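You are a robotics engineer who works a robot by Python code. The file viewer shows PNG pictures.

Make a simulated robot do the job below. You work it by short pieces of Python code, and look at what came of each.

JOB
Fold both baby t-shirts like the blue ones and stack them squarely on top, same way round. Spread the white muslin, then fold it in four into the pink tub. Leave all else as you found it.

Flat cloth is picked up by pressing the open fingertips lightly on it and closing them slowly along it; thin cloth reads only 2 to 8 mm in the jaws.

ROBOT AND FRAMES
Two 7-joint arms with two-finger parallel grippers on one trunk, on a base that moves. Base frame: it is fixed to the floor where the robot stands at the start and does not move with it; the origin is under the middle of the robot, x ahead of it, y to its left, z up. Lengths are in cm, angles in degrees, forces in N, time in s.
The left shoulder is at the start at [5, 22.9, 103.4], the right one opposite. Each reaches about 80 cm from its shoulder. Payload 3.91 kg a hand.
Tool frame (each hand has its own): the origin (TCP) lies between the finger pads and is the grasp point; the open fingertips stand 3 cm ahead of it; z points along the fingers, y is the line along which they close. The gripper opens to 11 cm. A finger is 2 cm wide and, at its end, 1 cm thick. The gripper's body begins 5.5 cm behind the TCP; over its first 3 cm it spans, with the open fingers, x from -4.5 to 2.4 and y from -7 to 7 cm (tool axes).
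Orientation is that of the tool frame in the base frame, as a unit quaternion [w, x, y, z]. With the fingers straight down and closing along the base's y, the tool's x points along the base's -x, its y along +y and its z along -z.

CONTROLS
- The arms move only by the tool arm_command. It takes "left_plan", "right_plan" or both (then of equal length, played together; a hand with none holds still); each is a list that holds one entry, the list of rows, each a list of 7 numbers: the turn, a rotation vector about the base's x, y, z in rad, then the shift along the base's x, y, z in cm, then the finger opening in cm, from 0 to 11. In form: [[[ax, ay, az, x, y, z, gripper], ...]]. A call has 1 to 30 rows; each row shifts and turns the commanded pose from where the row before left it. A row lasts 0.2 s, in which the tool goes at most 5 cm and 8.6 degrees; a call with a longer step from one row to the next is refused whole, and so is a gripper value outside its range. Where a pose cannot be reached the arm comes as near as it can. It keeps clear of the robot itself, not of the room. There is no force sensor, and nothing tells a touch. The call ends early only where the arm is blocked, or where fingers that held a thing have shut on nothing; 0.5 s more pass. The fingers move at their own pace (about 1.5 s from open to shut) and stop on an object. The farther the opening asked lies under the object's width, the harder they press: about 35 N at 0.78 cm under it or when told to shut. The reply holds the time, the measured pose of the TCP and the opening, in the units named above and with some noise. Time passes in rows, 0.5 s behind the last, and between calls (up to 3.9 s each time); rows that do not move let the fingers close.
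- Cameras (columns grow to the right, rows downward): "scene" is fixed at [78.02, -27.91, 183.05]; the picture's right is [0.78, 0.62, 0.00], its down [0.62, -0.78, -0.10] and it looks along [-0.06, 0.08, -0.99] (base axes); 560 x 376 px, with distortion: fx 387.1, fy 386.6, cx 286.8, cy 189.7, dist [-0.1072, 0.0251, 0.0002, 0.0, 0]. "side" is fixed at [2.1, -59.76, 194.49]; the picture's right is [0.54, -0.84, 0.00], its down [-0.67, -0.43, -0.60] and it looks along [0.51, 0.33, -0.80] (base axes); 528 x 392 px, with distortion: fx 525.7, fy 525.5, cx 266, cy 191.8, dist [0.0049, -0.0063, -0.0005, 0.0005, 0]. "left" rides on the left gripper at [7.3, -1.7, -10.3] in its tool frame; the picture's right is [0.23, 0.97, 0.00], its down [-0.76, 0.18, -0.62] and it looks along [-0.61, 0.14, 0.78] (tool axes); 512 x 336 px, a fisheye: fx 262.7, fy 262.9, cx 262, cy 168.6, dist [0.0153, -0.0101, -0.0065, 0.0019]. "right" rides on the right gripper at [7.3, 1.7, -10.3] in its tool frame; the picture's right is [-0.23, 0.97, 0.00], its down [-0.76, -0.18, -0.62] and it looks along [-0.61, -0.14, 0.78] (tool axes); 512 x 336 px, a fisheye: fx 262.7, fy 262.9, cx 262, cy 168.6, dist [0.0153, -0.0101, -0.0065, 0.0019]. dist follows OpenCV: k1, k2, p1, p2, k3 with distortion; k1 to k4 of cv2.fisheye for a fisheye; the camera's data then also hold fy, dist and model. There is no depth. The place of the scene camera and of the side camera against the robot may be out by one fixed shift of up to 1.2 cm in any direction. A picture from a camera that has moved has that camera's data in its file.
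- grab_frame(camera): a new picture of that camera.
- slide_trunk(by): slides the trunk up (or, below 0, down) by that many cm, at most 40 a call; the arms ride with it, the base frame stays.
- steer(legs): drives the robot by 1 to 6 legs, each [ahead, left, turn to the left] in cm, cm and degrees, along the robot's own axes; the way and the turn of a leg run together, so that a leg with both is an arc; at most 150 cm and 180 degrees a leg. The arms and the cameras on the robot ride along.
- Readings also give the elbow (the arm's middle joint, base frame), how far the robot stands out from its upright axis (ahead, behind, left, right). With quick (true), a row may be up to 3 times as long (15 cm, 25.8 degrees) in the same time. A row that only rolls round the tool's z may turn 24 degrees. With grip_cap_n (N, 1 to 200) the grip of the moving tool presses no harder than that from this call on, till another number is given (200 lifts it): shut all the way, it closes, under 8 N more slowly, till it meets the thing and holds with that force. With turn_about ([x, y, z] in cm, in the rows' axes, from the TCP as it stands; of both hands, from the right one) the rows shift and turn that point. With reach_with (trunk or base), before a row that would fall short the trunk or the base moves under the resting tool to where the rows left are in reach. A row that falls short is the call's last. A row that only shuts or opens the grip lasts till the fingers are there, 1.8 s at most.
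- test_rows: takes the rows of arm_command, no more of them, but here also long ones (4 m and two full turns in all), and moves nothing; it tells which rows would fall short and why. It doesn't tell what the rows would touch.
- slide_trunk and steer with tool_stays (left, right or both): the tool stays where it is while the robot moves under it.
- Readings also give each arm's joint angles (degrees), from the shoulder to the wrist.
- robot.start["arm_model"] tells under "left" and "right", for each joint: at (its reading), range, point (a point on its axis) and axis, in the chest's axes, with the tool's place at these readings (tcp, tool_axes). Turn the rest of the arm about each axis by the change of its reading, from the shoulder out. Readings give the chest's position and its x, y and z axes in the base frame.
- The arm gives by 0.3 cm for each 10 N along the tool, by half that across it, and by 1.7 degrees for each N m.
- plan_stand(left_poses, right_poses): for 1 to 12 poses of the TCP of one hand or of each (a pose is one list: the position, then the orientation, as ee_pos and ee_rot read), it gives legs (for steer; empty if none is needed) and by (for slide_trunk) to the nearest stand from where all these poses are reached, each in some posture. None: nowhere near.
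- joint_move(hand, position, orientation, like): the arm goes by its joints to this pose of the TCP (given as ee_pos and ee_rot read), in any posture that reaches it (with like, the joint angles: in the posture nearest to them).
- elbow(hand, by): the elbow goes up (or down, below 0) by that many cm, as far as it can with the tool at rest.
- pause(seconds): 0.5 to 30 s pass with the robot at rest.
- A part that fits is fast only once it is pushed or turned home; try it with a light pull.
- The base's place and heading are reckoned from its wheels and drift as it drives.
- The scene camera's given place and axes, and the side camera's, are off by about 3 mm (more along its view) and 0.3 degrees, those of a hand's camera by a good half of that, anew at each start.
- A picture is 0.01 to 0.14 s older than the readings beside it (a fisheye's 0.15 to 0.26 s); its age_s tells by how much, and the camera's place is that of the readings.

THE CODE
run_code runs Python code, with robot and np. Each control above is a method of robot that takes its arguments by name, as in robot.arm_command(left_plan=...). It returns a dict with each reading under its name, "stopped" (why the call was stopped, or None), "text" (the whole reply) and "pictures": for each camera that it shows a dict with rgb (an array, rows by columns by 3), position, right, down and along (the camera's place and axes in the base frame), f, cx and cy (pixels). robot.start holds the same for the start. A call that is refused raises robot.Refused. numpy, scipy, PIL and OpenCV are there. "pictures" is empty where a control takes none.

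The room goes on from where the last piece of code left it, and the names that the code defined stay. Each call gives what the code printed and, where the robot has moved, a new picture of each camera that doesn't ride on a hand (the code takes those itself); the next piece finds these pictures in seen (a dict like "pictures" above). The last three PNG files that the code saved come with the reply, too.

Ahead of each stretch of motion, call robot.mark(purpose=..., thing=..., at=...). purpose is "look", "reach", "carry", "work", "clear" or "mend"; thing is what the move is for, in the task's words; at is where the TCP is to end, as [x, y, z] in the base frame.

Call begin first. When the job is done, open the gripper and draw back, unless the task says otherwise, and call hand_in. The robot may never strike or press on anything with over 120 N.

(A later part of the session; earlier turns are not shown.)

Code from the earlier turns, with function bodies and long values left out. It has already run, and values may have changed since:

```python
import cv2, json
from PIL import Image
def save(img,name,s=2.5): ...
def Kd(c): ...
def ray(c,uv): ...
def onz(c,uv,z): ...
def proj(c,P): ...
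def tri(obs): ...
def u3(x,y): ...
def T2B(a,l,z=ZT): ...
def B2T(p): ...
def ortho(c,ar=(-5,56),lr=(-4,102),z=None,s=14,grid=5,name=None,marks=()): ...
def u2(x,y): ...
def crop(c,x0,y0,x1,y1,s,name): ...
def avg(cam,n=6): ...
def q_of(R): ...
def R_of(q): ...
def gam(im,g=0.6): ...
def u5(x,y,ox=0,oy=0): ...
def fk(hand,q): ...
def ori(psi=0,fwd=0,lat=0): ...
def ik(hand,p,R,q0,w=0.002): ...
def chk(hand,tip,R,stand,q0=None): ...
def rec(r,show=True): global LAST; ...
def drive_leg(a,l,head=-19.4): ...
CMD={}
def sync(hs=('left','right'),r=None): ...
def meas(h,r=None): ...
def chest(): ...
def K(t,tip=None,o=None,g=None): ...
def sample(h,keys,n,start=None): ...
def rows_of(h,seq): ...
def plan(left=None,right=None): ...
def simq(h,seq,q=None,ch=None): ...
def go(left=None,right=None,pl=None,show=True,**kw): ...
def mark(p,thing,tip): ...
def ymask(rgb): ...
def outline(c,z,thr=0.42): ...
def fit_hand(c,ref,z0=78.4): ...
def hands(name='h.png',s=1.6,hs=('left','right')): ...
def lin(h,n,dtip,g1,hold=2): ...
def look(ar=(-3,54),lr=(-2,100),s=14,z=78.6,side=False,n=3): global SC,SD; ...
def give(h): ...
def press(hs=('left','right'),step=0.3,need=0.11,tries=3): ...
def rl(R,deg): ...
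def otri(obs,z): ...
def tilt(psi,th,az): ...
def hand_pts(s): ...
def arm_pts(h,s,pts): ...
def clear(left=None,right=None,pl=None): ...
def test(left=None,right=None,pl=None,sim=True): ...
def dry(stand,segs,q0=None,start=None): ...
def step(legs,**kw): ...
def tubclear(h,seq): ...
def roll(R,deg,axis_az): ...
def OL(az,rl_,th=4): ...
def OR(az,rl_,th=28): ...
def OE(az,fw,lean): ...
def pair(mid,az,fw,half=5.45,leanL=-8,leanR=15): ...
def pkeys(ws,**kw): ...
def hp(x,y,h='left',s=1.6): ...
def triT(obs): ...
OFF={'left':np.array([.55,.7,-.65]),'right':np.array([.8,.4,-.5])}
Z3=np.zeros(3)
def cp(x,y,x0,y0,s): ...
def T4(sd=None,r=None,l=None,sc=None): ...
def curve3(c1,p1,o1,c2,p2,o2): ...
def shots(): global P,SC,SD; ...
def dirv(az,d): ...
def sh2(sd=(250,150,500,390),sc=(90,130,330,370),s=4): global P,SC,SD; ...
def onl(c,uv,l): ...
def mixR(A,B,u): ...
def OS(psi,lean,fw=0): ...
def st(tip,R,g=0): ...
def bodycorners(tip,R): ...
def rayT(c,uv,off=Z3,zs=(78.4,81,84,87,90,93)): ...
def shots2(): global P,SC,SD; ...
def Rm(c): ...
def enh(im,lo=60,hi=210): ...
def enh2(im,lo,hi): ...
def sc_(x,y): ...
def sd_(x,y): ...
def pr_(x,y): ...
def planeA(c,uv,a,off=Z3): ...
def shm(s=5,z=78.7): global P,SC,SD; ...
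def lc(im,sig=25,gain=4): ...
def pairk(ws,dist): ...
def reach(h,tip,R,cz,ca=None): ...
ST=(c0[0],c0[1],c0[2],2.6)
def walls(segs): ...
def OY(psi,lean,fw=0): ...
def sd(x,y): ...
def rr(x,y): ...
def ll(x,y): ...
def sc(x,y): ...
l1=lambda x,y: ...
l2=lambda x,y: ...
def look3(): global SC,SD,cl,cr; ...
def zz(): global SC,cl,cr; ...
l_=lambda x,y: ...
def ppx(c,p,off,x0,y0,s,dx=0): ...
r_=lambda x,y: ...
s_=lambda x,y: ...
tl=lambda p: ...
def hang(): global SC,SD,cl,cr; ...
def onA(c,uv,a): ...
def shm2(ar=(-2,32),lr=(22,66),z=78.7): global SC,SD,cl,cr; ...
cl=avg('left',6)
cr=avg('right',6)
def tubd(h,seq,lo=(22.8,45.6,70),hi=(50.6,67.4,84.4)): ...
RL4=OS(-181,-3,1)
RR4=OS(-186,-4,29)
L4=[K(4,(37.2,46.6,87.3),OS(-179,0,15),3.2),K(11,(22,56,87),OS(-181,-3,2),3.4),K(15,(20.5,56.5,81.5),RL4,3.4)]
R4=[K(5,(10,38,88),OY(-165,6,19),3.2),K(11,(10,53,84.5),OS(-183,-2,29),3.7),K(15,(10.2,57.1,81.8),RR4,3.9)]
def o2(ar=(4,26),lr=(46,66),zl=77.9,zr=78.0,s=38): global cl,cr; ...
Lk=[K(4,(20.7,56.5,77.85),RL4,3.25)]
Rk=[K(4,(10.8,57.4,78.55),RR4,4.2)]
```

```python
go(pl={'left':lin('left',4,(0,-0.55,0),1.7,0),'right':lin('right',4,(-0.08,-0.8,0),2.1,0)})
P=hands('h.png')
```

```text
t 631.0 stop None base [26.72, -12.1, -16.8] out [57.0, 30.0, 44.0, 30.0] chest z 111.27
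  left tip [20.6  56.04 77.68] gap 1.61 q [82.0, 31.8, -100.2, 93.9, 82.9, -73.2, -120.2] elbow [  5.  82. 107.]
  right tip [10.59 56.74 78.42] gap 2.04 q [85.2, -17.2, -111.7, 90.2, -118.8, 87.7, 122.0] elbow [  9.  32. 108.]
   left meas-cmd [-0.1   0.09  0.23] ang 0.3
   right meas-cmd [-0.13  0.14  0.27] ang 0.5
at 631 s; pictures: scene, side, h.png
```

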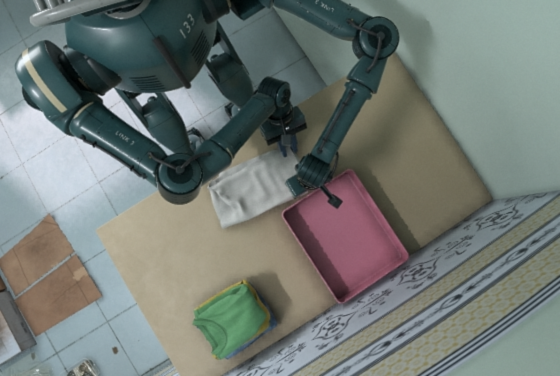

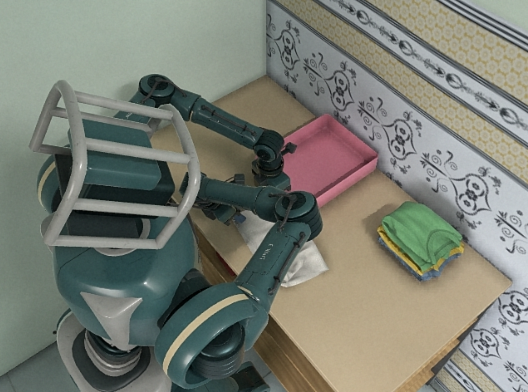

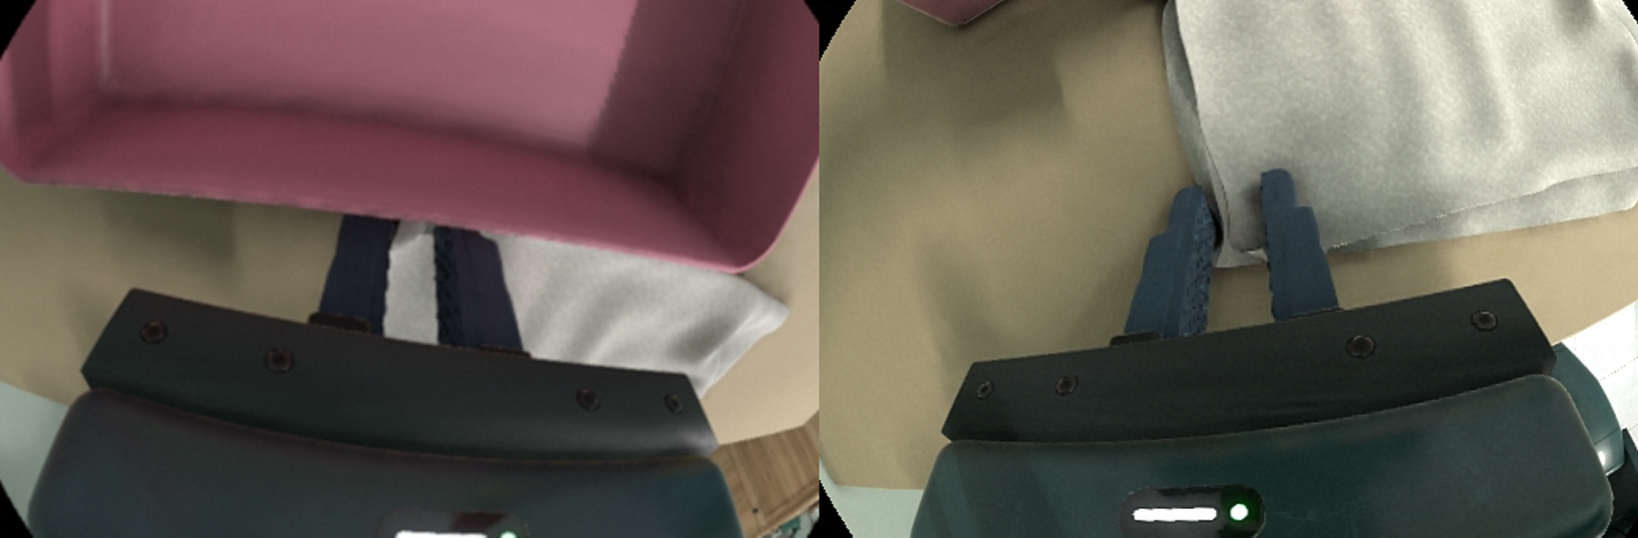

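```python
go(pl={'left':lin('left',4,(0,-0.5,0),0,3),'right':lin('right',4,(-0.07,-0.7,0),0,3)})
cL=CMD['left']['tip']; cR=CMD['right']['tip']; print(cL,cR)
Lk=[K(2,cL+[0,0,1.3],RL4,0),K(7,(19.3,54.0,85.0),OS(-183,-2,1),0)]
Rk=[K(2,cR+[0,0,1.3],RR4,0),K(7,(9.3,54.7,85.3),OS(-186,-1,29),0)]
test(Lk,Rk); print(tubd('left',plan(Lk,Rk)['left']))
mark('carry','white muslin',(19.3,54.0,85.0))
go(Lk,Rk)
P=hands('h.png')
```

```text
t 632.5 stop None base [26.72, -12.09, -16.8] out [57.0, 30.0, 44.0, 30.0] chest z 111.27
  left tip [20.59 55.52 77.77] gap 0.39 q [81.9, 31.1, -100.1, 93.8, 82.7, -73.3, -119.6] elbow [  5.  81. 107.]
  right tip [10.63 56.   78.49] gap 0.56 q [85.5, -16.0, -111.9, 92.1, -119.2, 87.8, 122.7] elbow [  9.  32. 108.]
   left meas-cmd [-0.11  0.07  0.32] ang 0.1
   right meas-cmd [-0.02  0.1   0.34] ang 0.8
[20.7  55.45 77.45] [10.65 55.9  78.15]
left rows 7 max step 1.72 max turn 0.4
  ik err 0.0 end q [  89.   31.  -97.   99.   88.  -81. -117.] elbow l range 81 81 end elbow [  5.  81. 111.]
right rows 7 max step 1.59 max turn 0.6
  ik err 0.0 end q [  92.  -11. -104.  103. -115.   93.  125.] elbow l range 29 32 end elbow [ 10.  29. 112.]
every row is in reach
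clear: arms 2.9 (row 0), left wall 10.7, back wall 21.1, lowest body z 84.0
[1.5 1.5 1.5 1.7 2.1 2.6 3.2]
t 634.7 stop None base [26.72, -12.09, -16.8] out [55.0, 30.0, 43.0, 30.0] chest z 111.28
  left tip [19.15 54.05 85.01] gap 0.33 q [89.6, 31.1, -97.2, 100.1, 88.4, -80.5, -116.6] elbow [  5.  81. 111.]
  right tip [ 9.3  54.71 85.37] gap 0.21 q [92.1, -11.0, -103.5, 103.1, -114.6, 93.0, 124.9] elbow [ 10.  29. 112.]
   left meas-cmd [-0.15  0.05  0.01] ang 0.1
   right meas-cmd [0.   0.01 0.07] ang 0.3
at 635 s; pictures: scene, side, h.png
```

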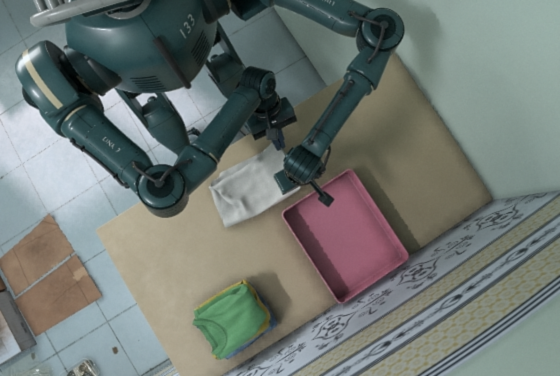

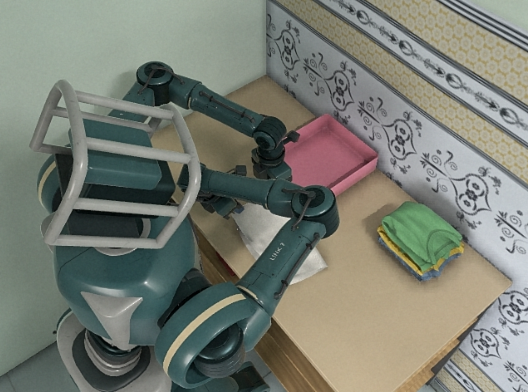

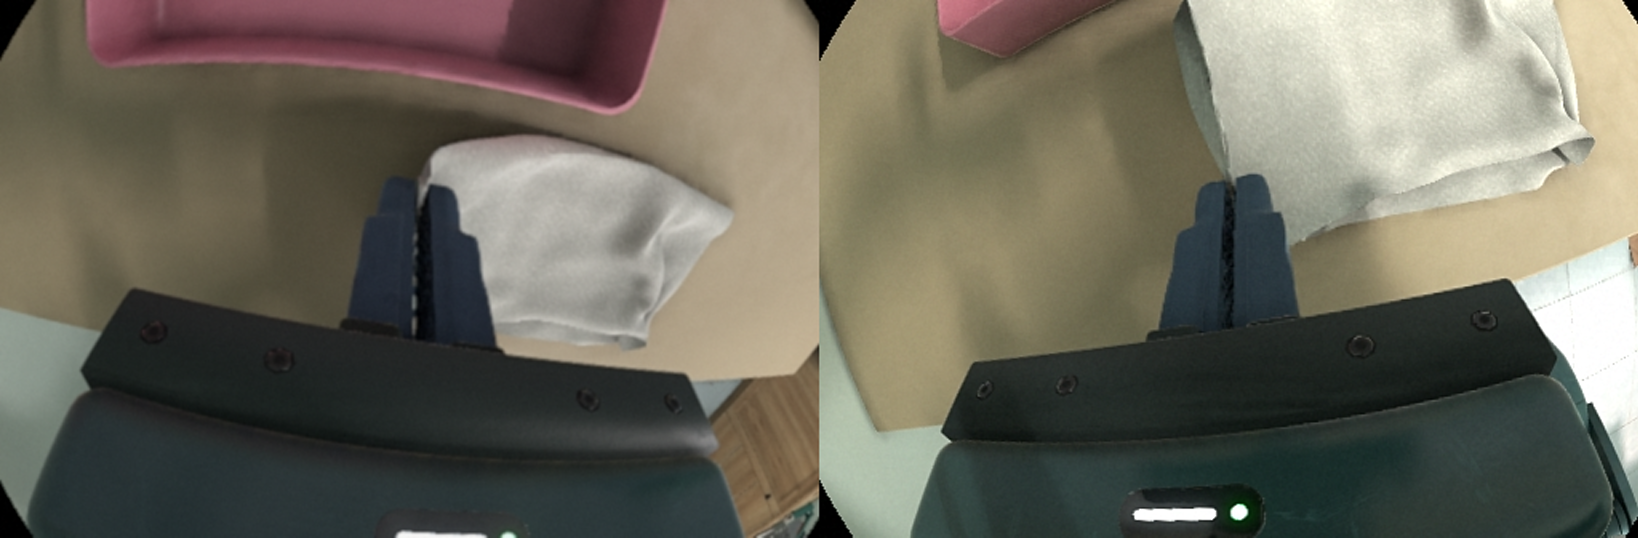

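```python
cr=avg('right',5); cl=avg('left',5); SD=avg('side',6)
im1=cv2.resize(cr['rgb'][0:180,200:380],None,fx=5,fy=5,interpolation=cv2.INTER_LANCZOS4)
im2=cv2.resize(cl['rgb'][60:240,220:400],None,fx=5,fy=5,interpolation=cv2.INTER_LANCZOS4)
Image.fromarray(np.hstack([enh(im2,20,200),enh(im1,30,230)])).save('a.png')
Image.fromarray(enh(cv2.resize(SD['rgb'][185:290,205:335],None,fx=8,fy=8,interpolation=cv2.INTER_LANCZOS4),30,220)).save('b.png')
```

```text
at 635 s; pictures: a.png, b.png
```

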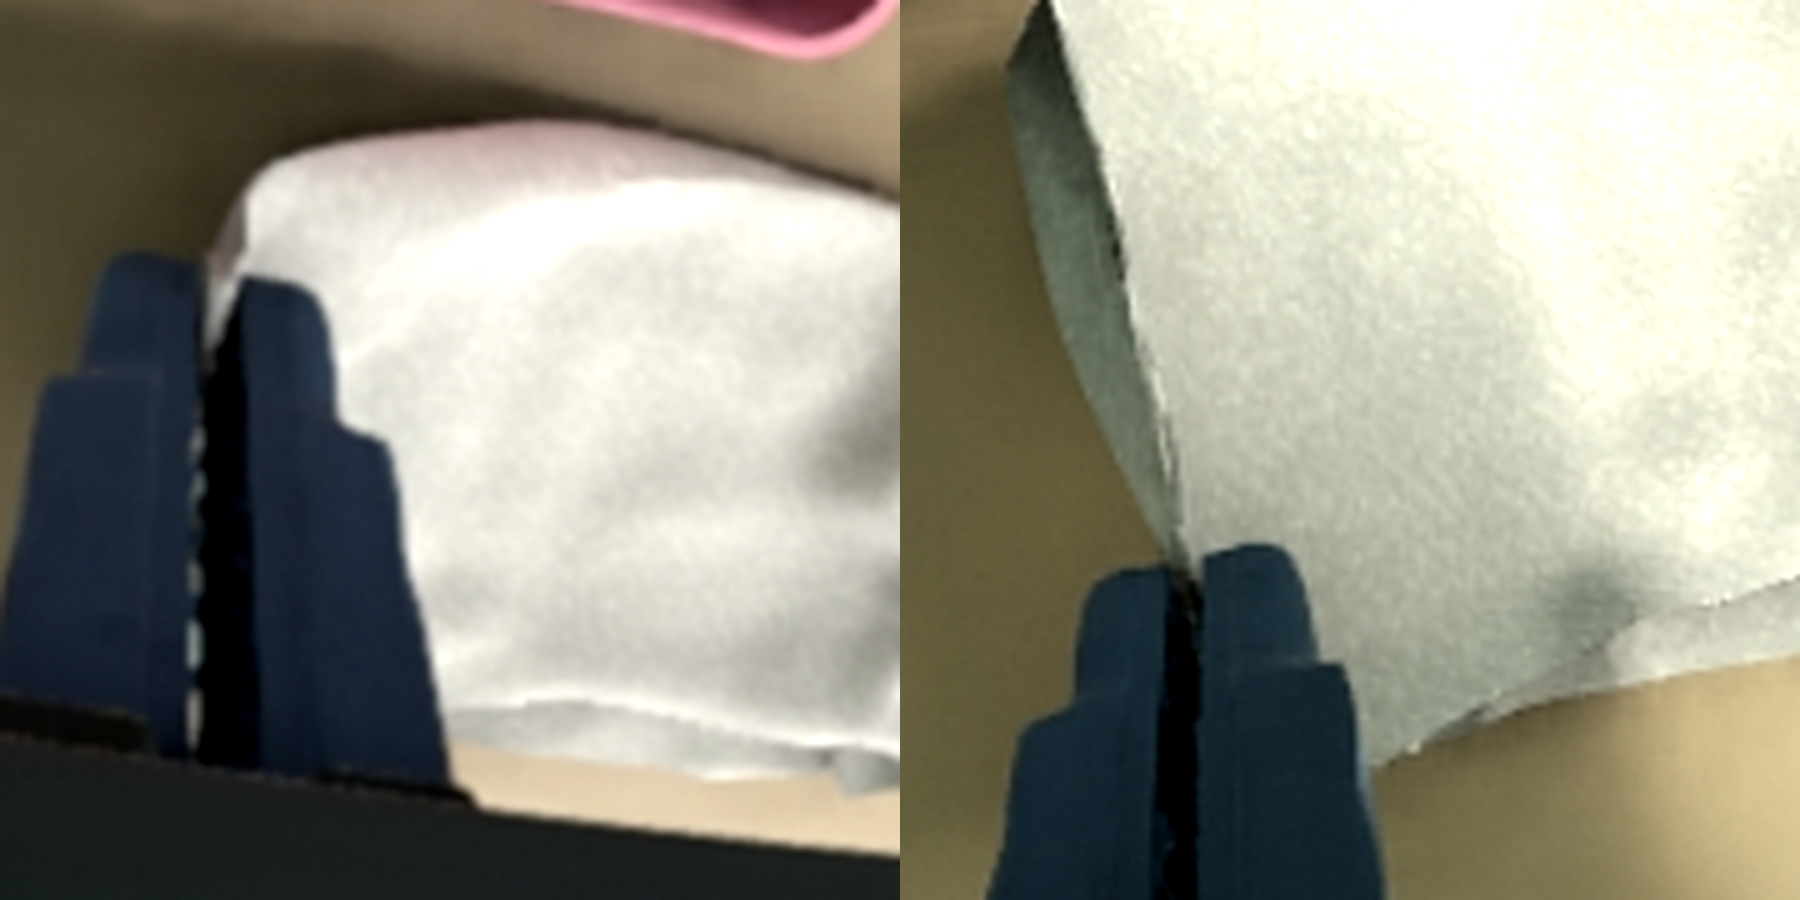

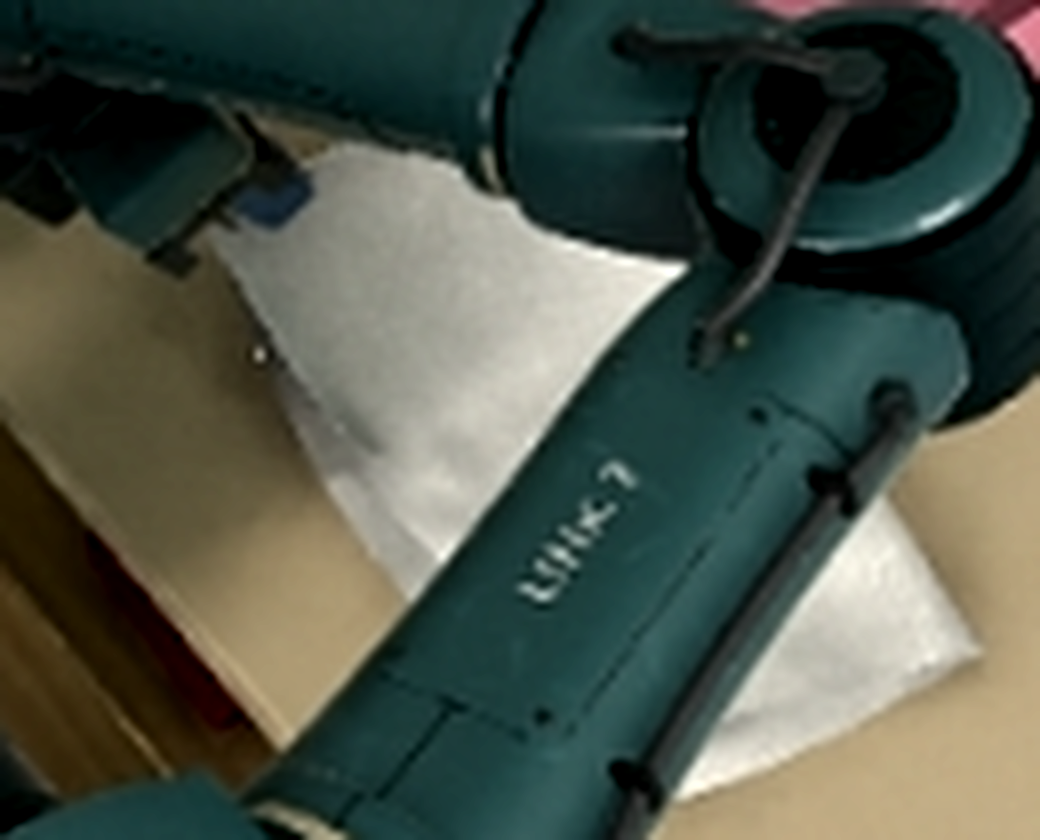

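```python
r_=lambda x,y:(cr,(200+(x-900)/5-.5,y/5-.5),OFF['right'])
s_=lambda x,y:(SD,(205+x/8-.5,185+y/8-.5),Z3)
print('right tip fixed',meas('right')[0]-OFF['right'],'left',meas('left')[0]-OFF['left'])
print(triT([r_(1415,748),s_(260,355)]))
SC=avg('scene',6)
Image.fromarray(enh(ortho(SC,(0,26),(42,66),z=82,s=40,grid=2),10,200)).save('c.png')
Image.fromarray(enh(cv2.resize(cr['rgb'][110:200,260:380],None,fx=10,fy=10,interpolation=cv2.INTER_LANCZOS4),30,220)).save('a.png')
```

```text
right tip fixed [ 8.50349466 54.30705269 85.87143151] left [18.60137512 53.34646943 85.66254892]
(array([ 6.3, 52.3, 81.3]), [0.11, 0.11])
at 635 s; pictures: c.png, a.png
```

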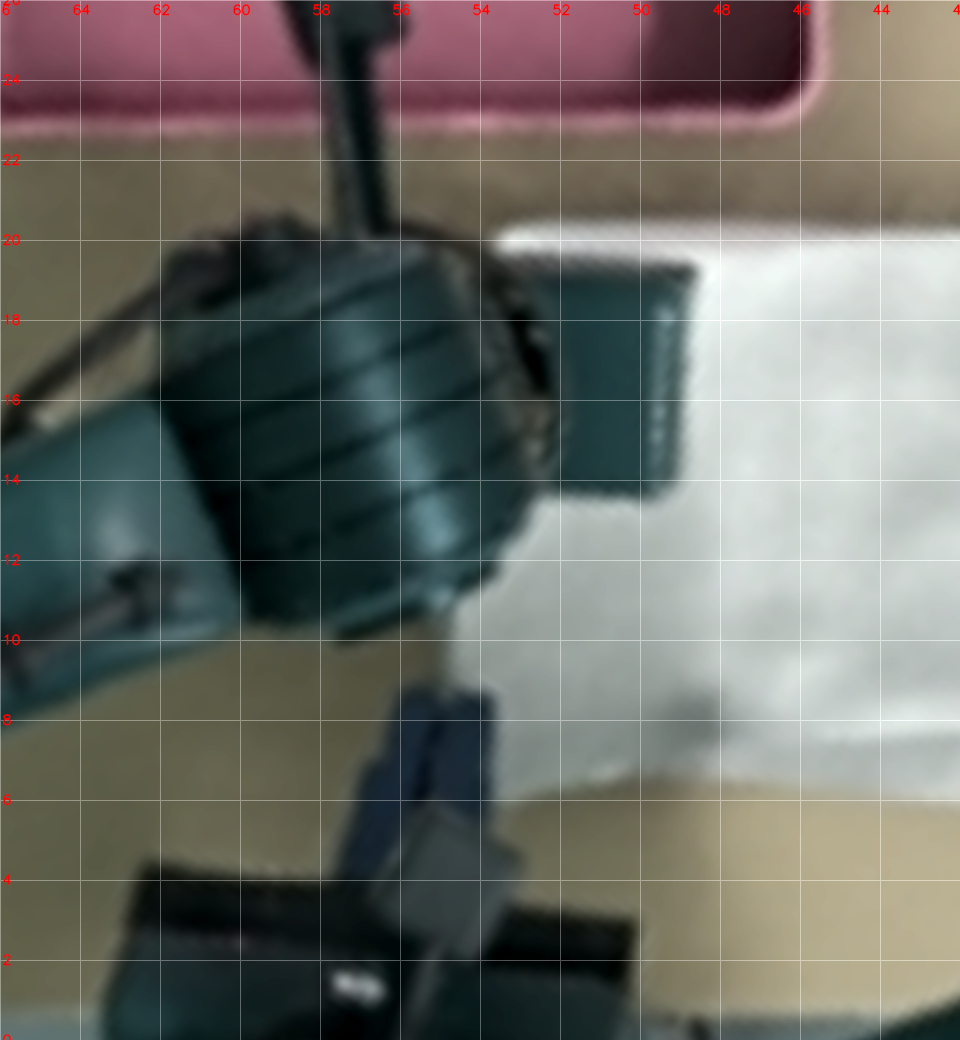

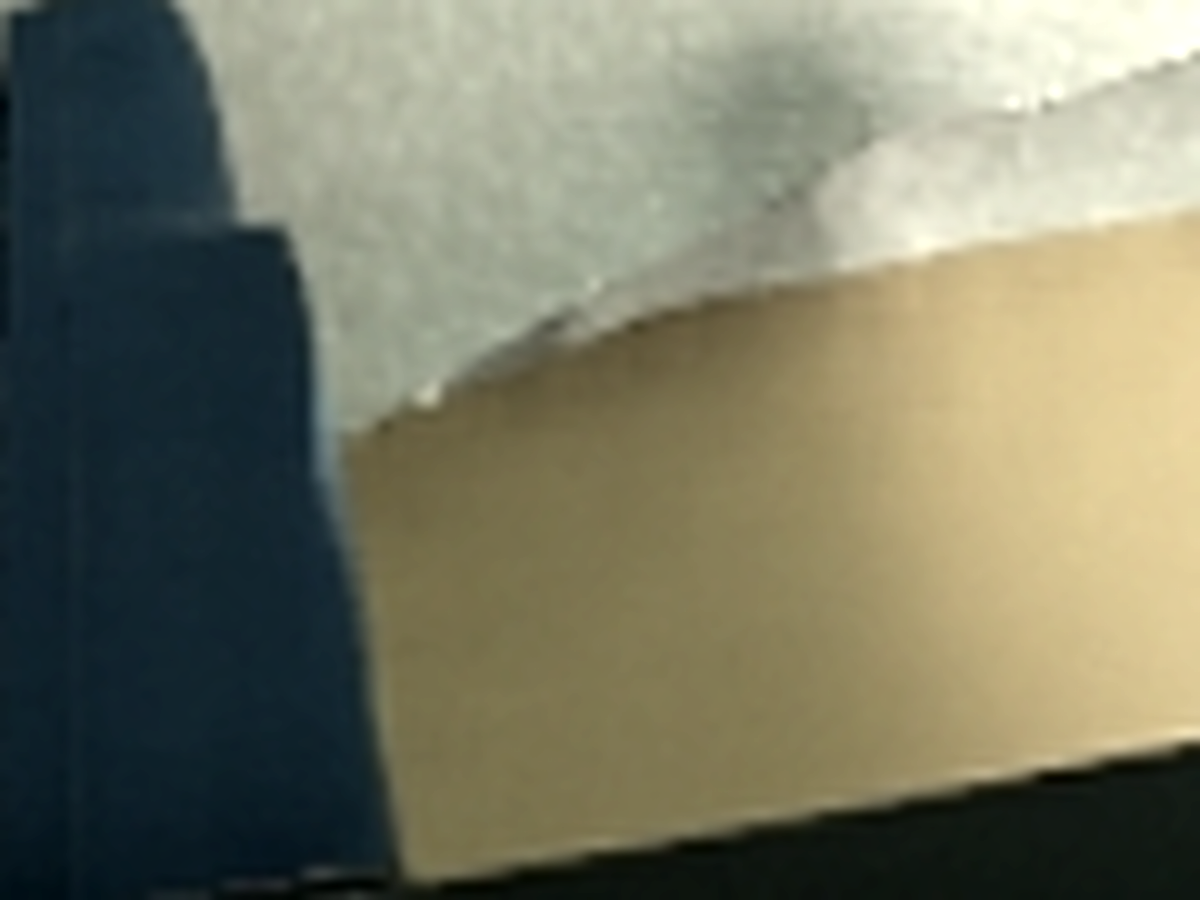

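```python
def pk(ws,dist=9.9,dz=0.2):
    Lk=[];Rk=[]
    for t,mid,az,pit,lL,lR in ws:
        e=np.array([np.cos(np.radians(az)),np.sin(np.radians(az)),0])*dist/2
        Lk.append(K(t,np.array(mid)+e,OE(az-90,pit,lL),0)); Rk.append(K(t,np.array(mid)-e+[0,0,dz],OE(az-90,pit,lR),0))
    return Lk,Rk
W5=[(6,(14.2,50,94),-5,2,-2,26),(12,(14,48,104),-2,0,-6,22),(18,(16.5,49.5,112),26,4,-9,19),(30,(29.2,57.7,112.5),90,20,-11,17)]
L5,R5=pk(W5,dist=10.05)
test(L5,R5)
pl=plan(L5,R5)
pp=lambda h,s:s['tip']-0.7*s['R'][:,2]-OFF[h]
print('now',np.linalg.norm(pp('left',CMD['left'])-pp('right',CMD['right'])).round(2),[round(float(np.linalg.norm(pp('left',a)-pp('right',b))),1) for a,b in zip(pl['left'],pl['right'])])
for z,fw,lR in [(80.6,22,17),(81,18,17),(81,15,17),(81,18,12)]:
    print(z,fw,lR,tubd('right',[dict(tip=np.array([30.5,52.7,z+.2]),R=OE(0,fw,lR),g=2.6)]),tubd('left',[dict(tip=np.array([30.5,62.7,z]),R=OE(0,fw,lR-28),g=2.6)]))
```

```text
left rows 30 max step 1.89 max turn 5.4
  ik err 0.0 end q [116.  39. -89.  82. 103. -87. -49.] elbow l range 74 85 end elbow [  0.  85. 122.]
right rows 30 max step 2.18 max turn 5.4
  ik err 0.0 end q [105.   3. -71.  65. -95.  90. -27.] elbow l range 17 28 end elbow [ 10.  22. 120.]
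every row is in reach
clear: arms 2.7 (row 27), left wall 7.2, back wall 18.8, lowest body z 92.4
now 10.62 [10.6, 10.6, 10.7, 10.7, 10.7, 10.7, 10.7, 10.7, 10.7, 10.7, 10.7, 10.6, 10.6, 10.5, 10.4, 10.4, 10.4, 10.5, 10.5, 10.5, 10.4, 10.3, 10.2, 10.1, 10.0, 9.9, 9.8, 9.8, 9.9, 10.1]
80.6 22 17 [1.4] [1.6]
81 18 17 [1.8] [2.1]
81 15 17 [2.1] [2.4]
81 18 12 [1.9] [2.1]
at 635 s; pictures: scene, side
```

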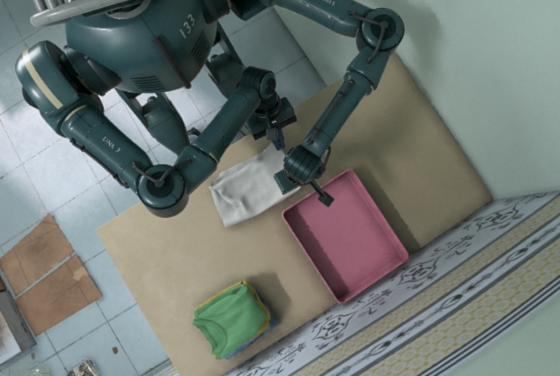

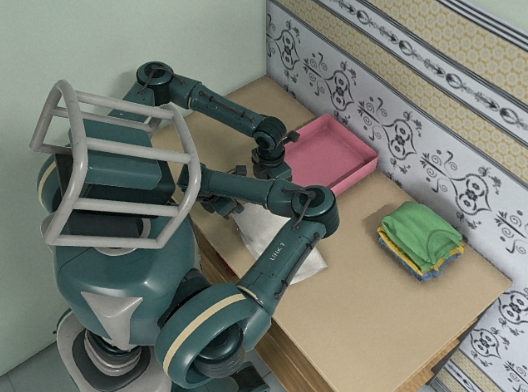

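```python
def pk(ws,dz=0.2):
    Lk=[];Rk=[]
    for t,mid,az,pit,lL,lR,dist in ws:
        e=np.array([np.cos(np.radians(az)),np.sin(np.radians(az)),0])*dist/2
        Lk.append(K(t,np.array(mid)+e,OE(az-90,pit,lL),0)); Rk.append(K(t,np.array(mid)-e+[0,0,dz],OE(az-90,pit,lR),0))
    return Lk,Rk
W5=[(6,(14.2,50,94),-5,2,-2,26,9.9),(12,(14,48,104),-2,0,-6,22,9.9),(18,(16.5,49.5,112),26,4,-9,19,10.05),(24,(23,53.6,112.7),60,12,-10,18,10.3),(30,(29.2,57.6,112.5),90,20,-11,17,10.4)]
L5,R5=pk(W5)
test(L5,R5)
pl=plan(L5,R5); print([round(float(np.linalg.norm(pp('left',a)-pp('right',b))),1) for a,b in zip(pl['left'],pl['right'])])
mark('carry','white muslin',(29.2,62.8,112.5))
go(L5,R5)
def hang2():
    global SD,SC,cr,cl
    SD=avg('side',5); SC=avg('scene',5); cr=avg('right',3); cl=avg('left',3)
    Image.fromarray(enh(cv2.resize(SD['rgb'][60:230,230:400],None,fx=5,fy=5,interpolation=cv2.INTER_LANCZOS4),20,210)).save('a.png')
    Image.fromarray(enh(ortho(SC,(16,54),(40,74),z=79,s=26,grid=5),20,200)).save('b.png')
    save(np.hstack([cl['rgb'],cr['rgb']]),'h.png',1.6)
hang2()
```

```text
left rows 30 max step 1.85 max turn 5.8
  ik err 0.0 end q [116.  39. -89.  82. 103. -87. -49.] elbow l range 74 85 end elbow [  0.  85. 122.]
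right rows 30 max step 1.81 max turn 5.8
  ik err 0.0 end q [105.   4. -71.  66. -95.  90. -27.] elbow l range 17 28 end elbow [ 10.  21. 120.]
every row is in reach
clear: arms 2.8 (row 14), left wall 7.2, back wall 18.8, lowest body z 92.4
[10.6, 10.6, 10.6, 10.6, 10.5, 10.5, 10.5, 10.5, 10.5, 10.5, 10.5, 10.5, 10.5, 10.4, 10.3, 10.3, 10.4, 10.5, 10.5, 10.5, 10.5, 10.5, 10.5, 10.5, 10.5, 10.5, 10.5, 10.5, 10.5, 10.4]
t 641.1 stop None base [26.72, -12.09, -16.8] out [58.0, 30.0, 48.0, 30.0] chest z 111.42
  left tip [ 29.15  62.83 112.45] gap 0.32 q [117.3, 39.7, -91.9, 82.6, 104.4, -85.5, -49.7] elbow [ -0.  85. 123.]
  right tip [ 29.22  52.48 112.67] gap 0.21 q [108.5, 4.8, -77.2, 65.7, -89.1, 86.3, -26.5] elbow [ 10.  21. 122.]
   left meas-cmd [-0.05  0.03 -0.05] ang 0.3
   right meas-cmd [ 0.02  0.08 -0.03] ang 0.6
at 641 s; pictures: scene, side, a.png, b.png, h.png
```

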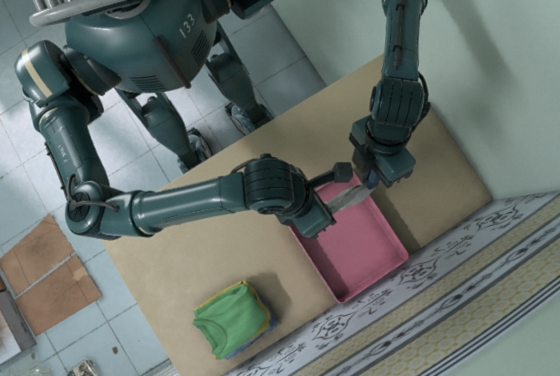

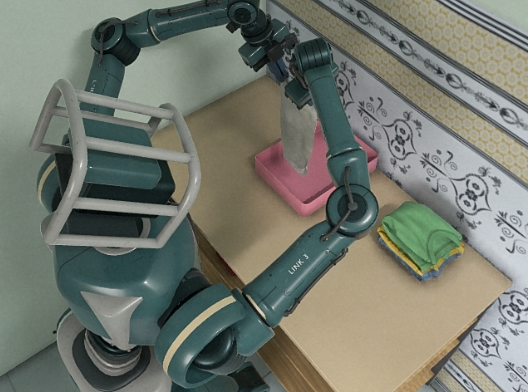

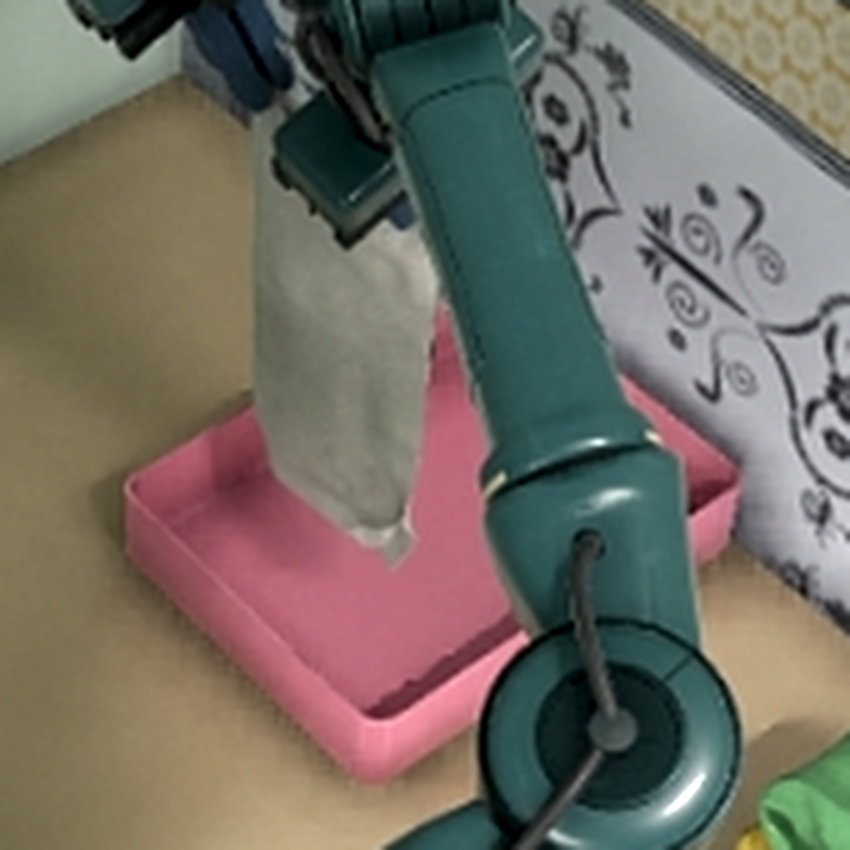

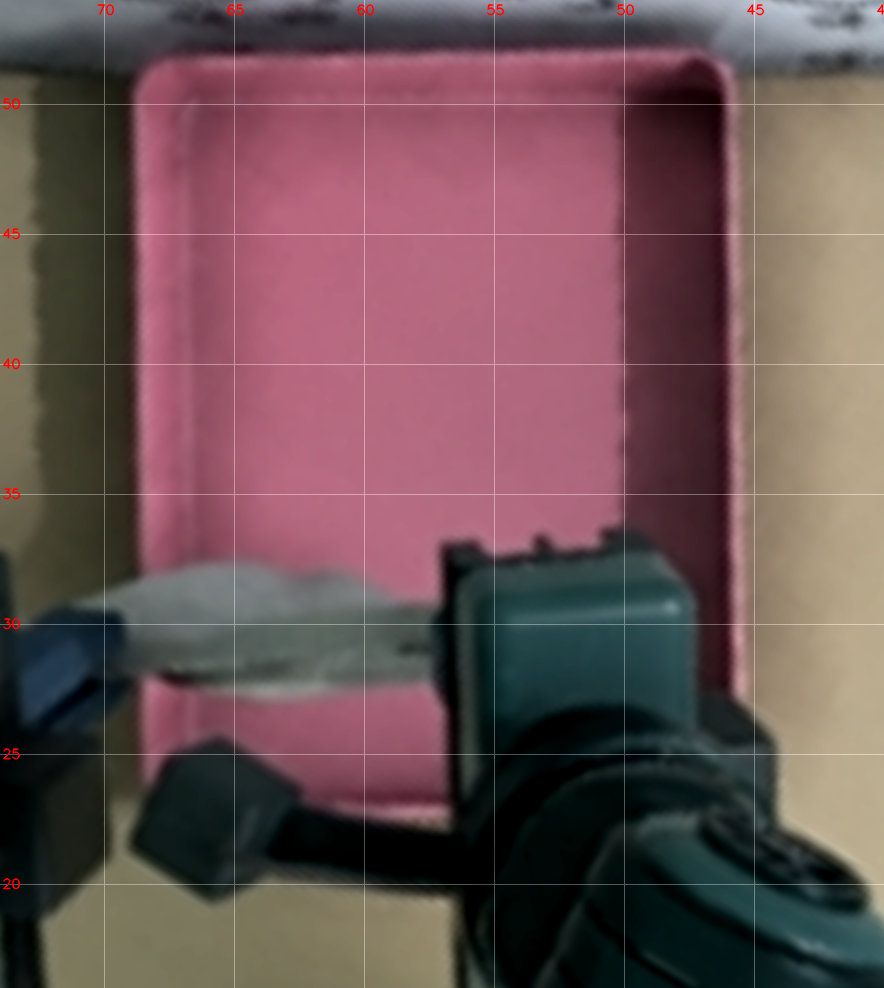

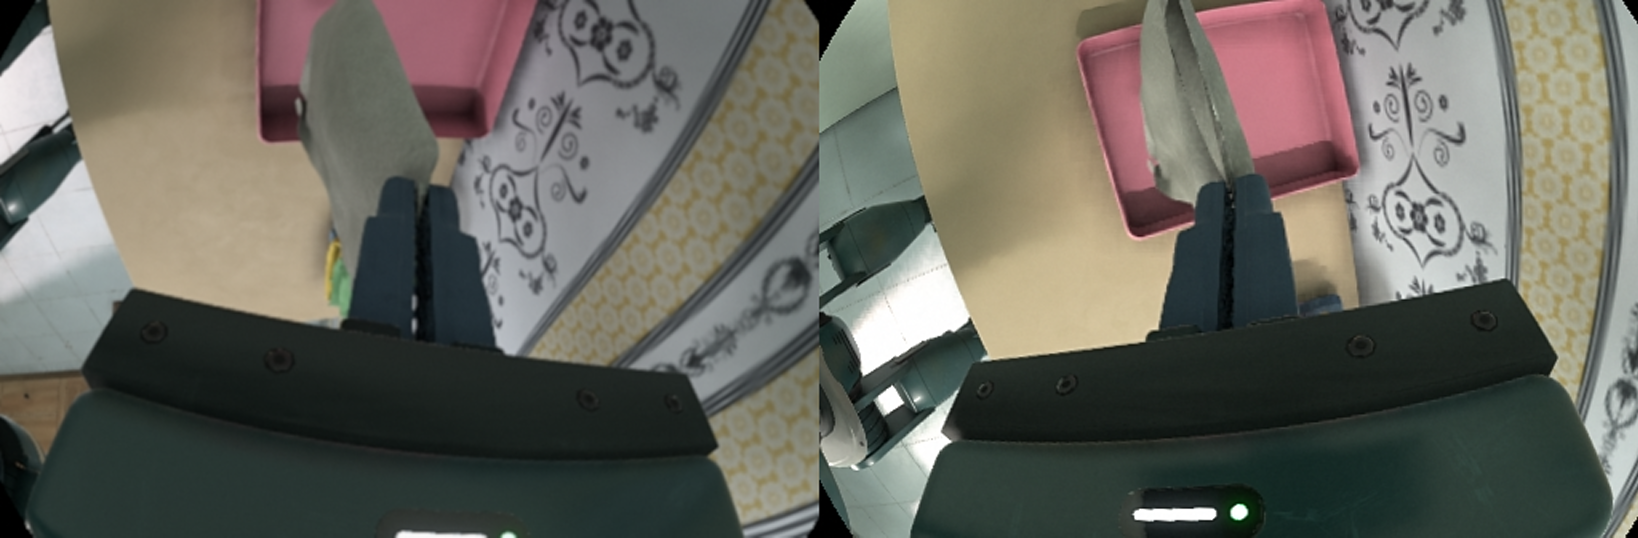

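```python
SD=avg('side',6); SC=avg('scene',6); cr=avg('right',4); cl=avg('left',4)
Image.fromarray(enh(cv2.resize(SD['rgb'][90:185,265:335],None,fx=10,fy=10,interpolation=cv2.INTER_LANCZOS4),40,200)).save('a.png')
im1=cv2.resize(cr['rgb'][0:150,170:320],None,fx=6,fy=6,interpolation=cv2.INTER_LANCZOS4)
im2=cv2.resize(cl['rgb'][0:180,160:310],None,fx=5,fy=5,interpolation=cv2.INTER_LANCZOS4)
Image.fromarray(np.hstack([enh(im2,20,200),enh(im1,20,210)])).save('b.png')
for nm,x,y in [('lower left',275,470),('lower right',395,565),('left top',255,125)]:
    uv=(230+x/5-.5,60+y/5-.5); print(nm,[onA(SD,uv,a).tolist() for a in (27,28.5,30)])
```

```text
lower left [[27.0, 58.6, 90.3], [28.5, 60.3, 87.7], [30.0, 62.0, 85.2]]
lower right [[27.0, 49.1, 91.6], [28.5, 50.5, 89.1], [30.0, 52.0, 86.5]]
left top [[27.0, 61.0, 112.3], [28.5, 62.8, 110.3], [30.0, 64.6, 108.2]]
at 643 s; pictures: a.png, b.png
```

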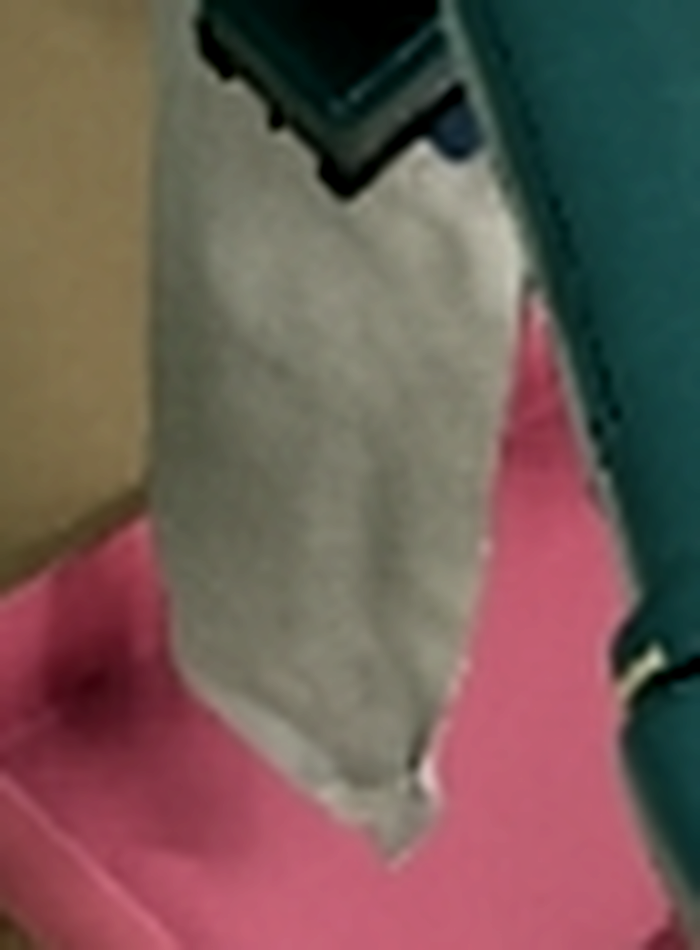

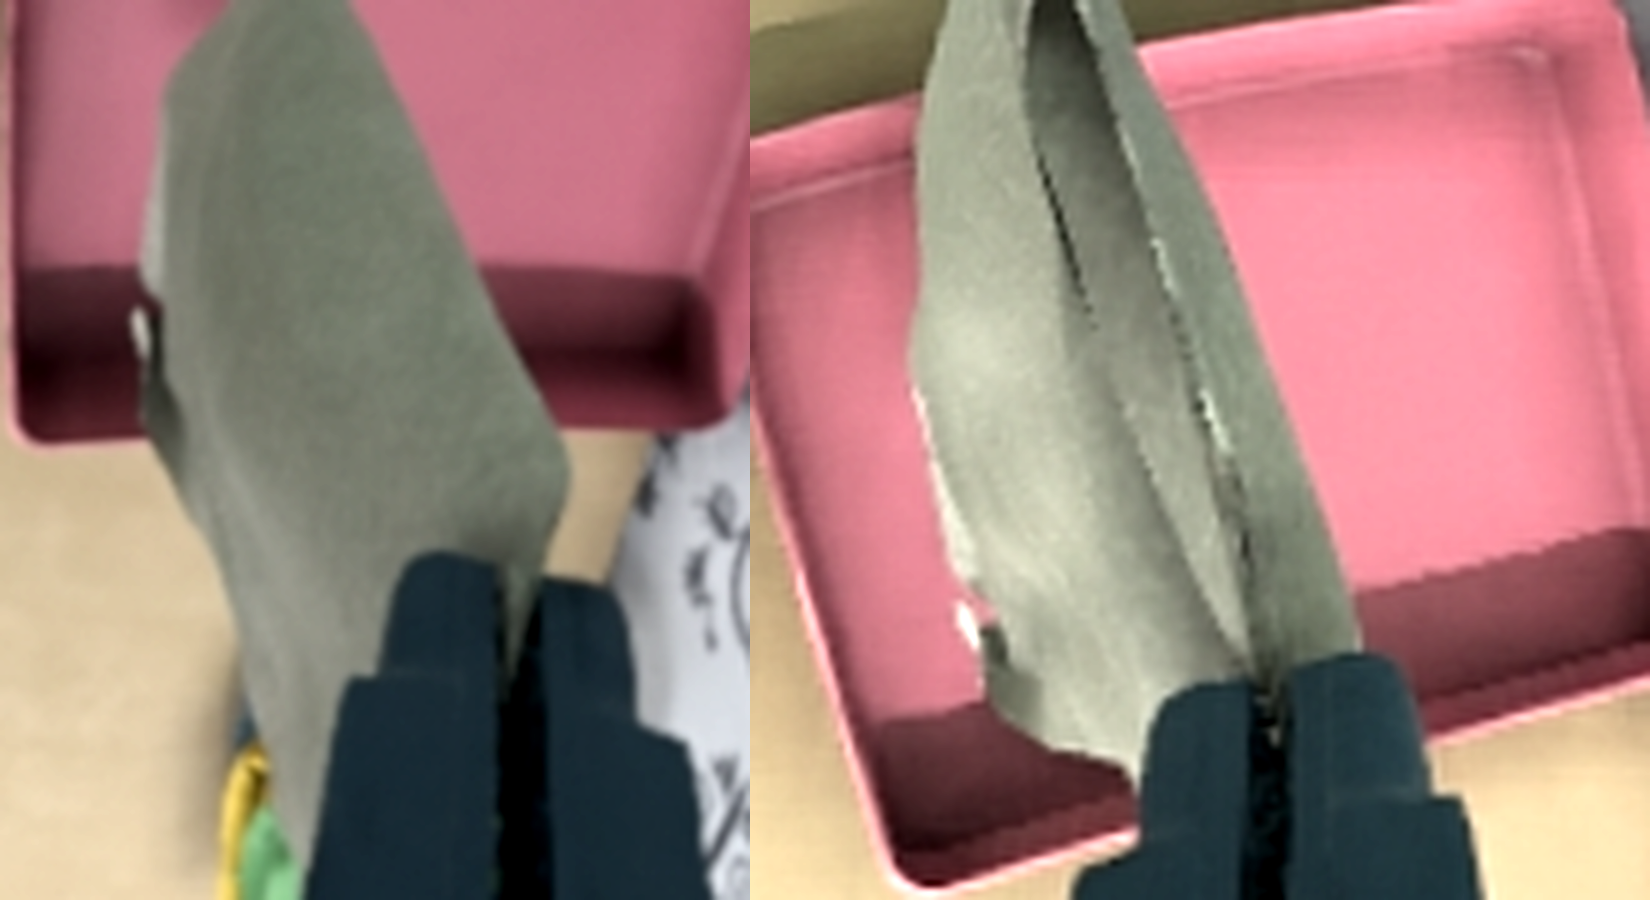

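```python
W6=[(6,(29.0,57.7,104.3),90,22,-11,17,10.4),(9,(31,57.7,101),90,25,-11,17,10.4),(15,(37,57.7,95),90,31,-10,18,10.4),(21,(42.3,57.7,89.3),90,38,-9,19,10.4)]
L6,R6=pk(W6)
test(L6,R6)
pl=plan(L6,R6); print(tubd('left',pl['left'][-3:]),tubd('right',pl['right'][-3:]))
```

```text
left rows 21 max step 1.52 max turn 1.2
  ik err 0.0 end q [  92.   34. -103.   75.   74.  -45.  -45.] elbow l range 83 87 end elbow [  4.  83. 112.]
right rows 21 max step 1.52 max turn 1.2
  ik err 0.0 end q [  85.    4.  -93.   57. -116.   49.  -30.] elbow l range 18 22 end elbow [ 11.  22. 109.]
every row is in reach
clear: arms 3.1 (row 8), left wall 4.6, back wall 8.4, lowest body z 91.2
[7.7 6.9 6.1] [8.4 7.6 6.5]
at 643 s; pictures: scene, side
```

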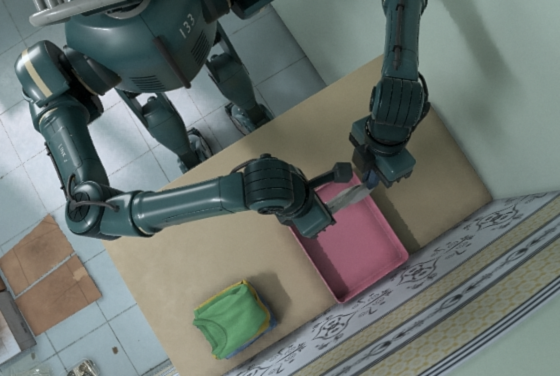

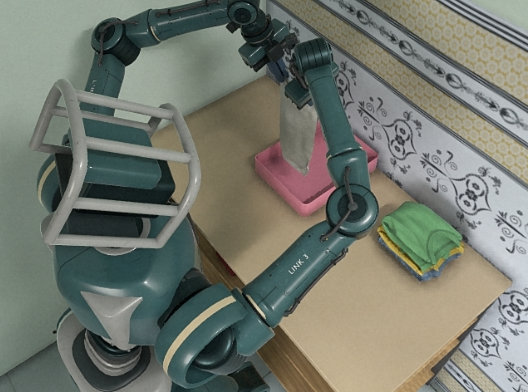

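```python
W6=[(6,(29.0,57.7,104.3),90,20,-11,17,10.4),(9,(31,57.7,101),90,22,-11,17,10.4),(15,(37,57.7,95),90,27,-10,18,10.4),(21,(42.3,57.7,89.3),90,32,-9,19,10.4)]
L6,R6=pk(W6)
test(L6,R6)
mark('work','white muslin',(42.3,62.9,89.3))
go(L6,R6)
def tubv(zf=78.3):
    global SD,SC,cr,cl
    SD=avg('side',5); SC=avg('scene',5); cr=avg('right',4); cl=avg('left',4)
    A=ortho(cl,(22,52),(44,70),z=zf,s=28,grid=2); B=ortho(cr,(22,52),(44,70),z=zf+.15,s=28,grid=2)
    Image.fromarray(np.hstack([enh(A,15,190),enh(B,15,220)])).save('a.png')
    A=ortho(SC,(20,54),(42,72),z=79,s=26,grid=2); B=ortho(SD,(20,54),(42,72),z=79,s=26,grid=2)
    Image.fromarray(np.hstack([enh(A,15,190),enh(B,15,220)])).save('b.png')
    save(np.hstack([cl['rgb'],cr['rgb']]),'h.png',1.6)
tubv()
```

```text
left rows 21 max step 1.52 max turn 0.8
  ik err 0.0 end q [  92.   31. -101.   68.   83.  -50.  -53.] elbow l range 81 87 end elbow [  5.  81. 112.]
right rows 21 max step 1.52 max turn 0.8
  ik err 0.0 end q [  85.    1.  -90.   50. -108.   53.  -39.] elbow l range 19 23 end elbow [ 11.  23. 109.]
every row is in reach
clear: arms 3.1 (row 8), left wall 5.1, back wall 7.7, lowest body z 92.2
t 647.3 stop None base [26.72, -12.1, -16.8] out [70.0, 30.0, 44.0, 30.0] chest z 111.39
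  left tip [42.18 62.93 89.24] gap 0.32 q [92.3, 31.4, -101.5, 69.0, 83.2, -49.8, -53.0] elbow [  5.  81. 112.]
  right tip [42.25 52.49 89.47] gap 0.21 q [85.2, 0.6, -89.6, 49.5, -107.7, 53.0, -38.6] elbow [ 11.  23. 109.]
   left meas-cmd [-0.12  0.03 -0.06] ang 0.2
   right meas-cmd [-0.05 -0.01 -0.03] ang 0.4
at 647 s; pictures: scene, side, a.png, b.png, h.png
```

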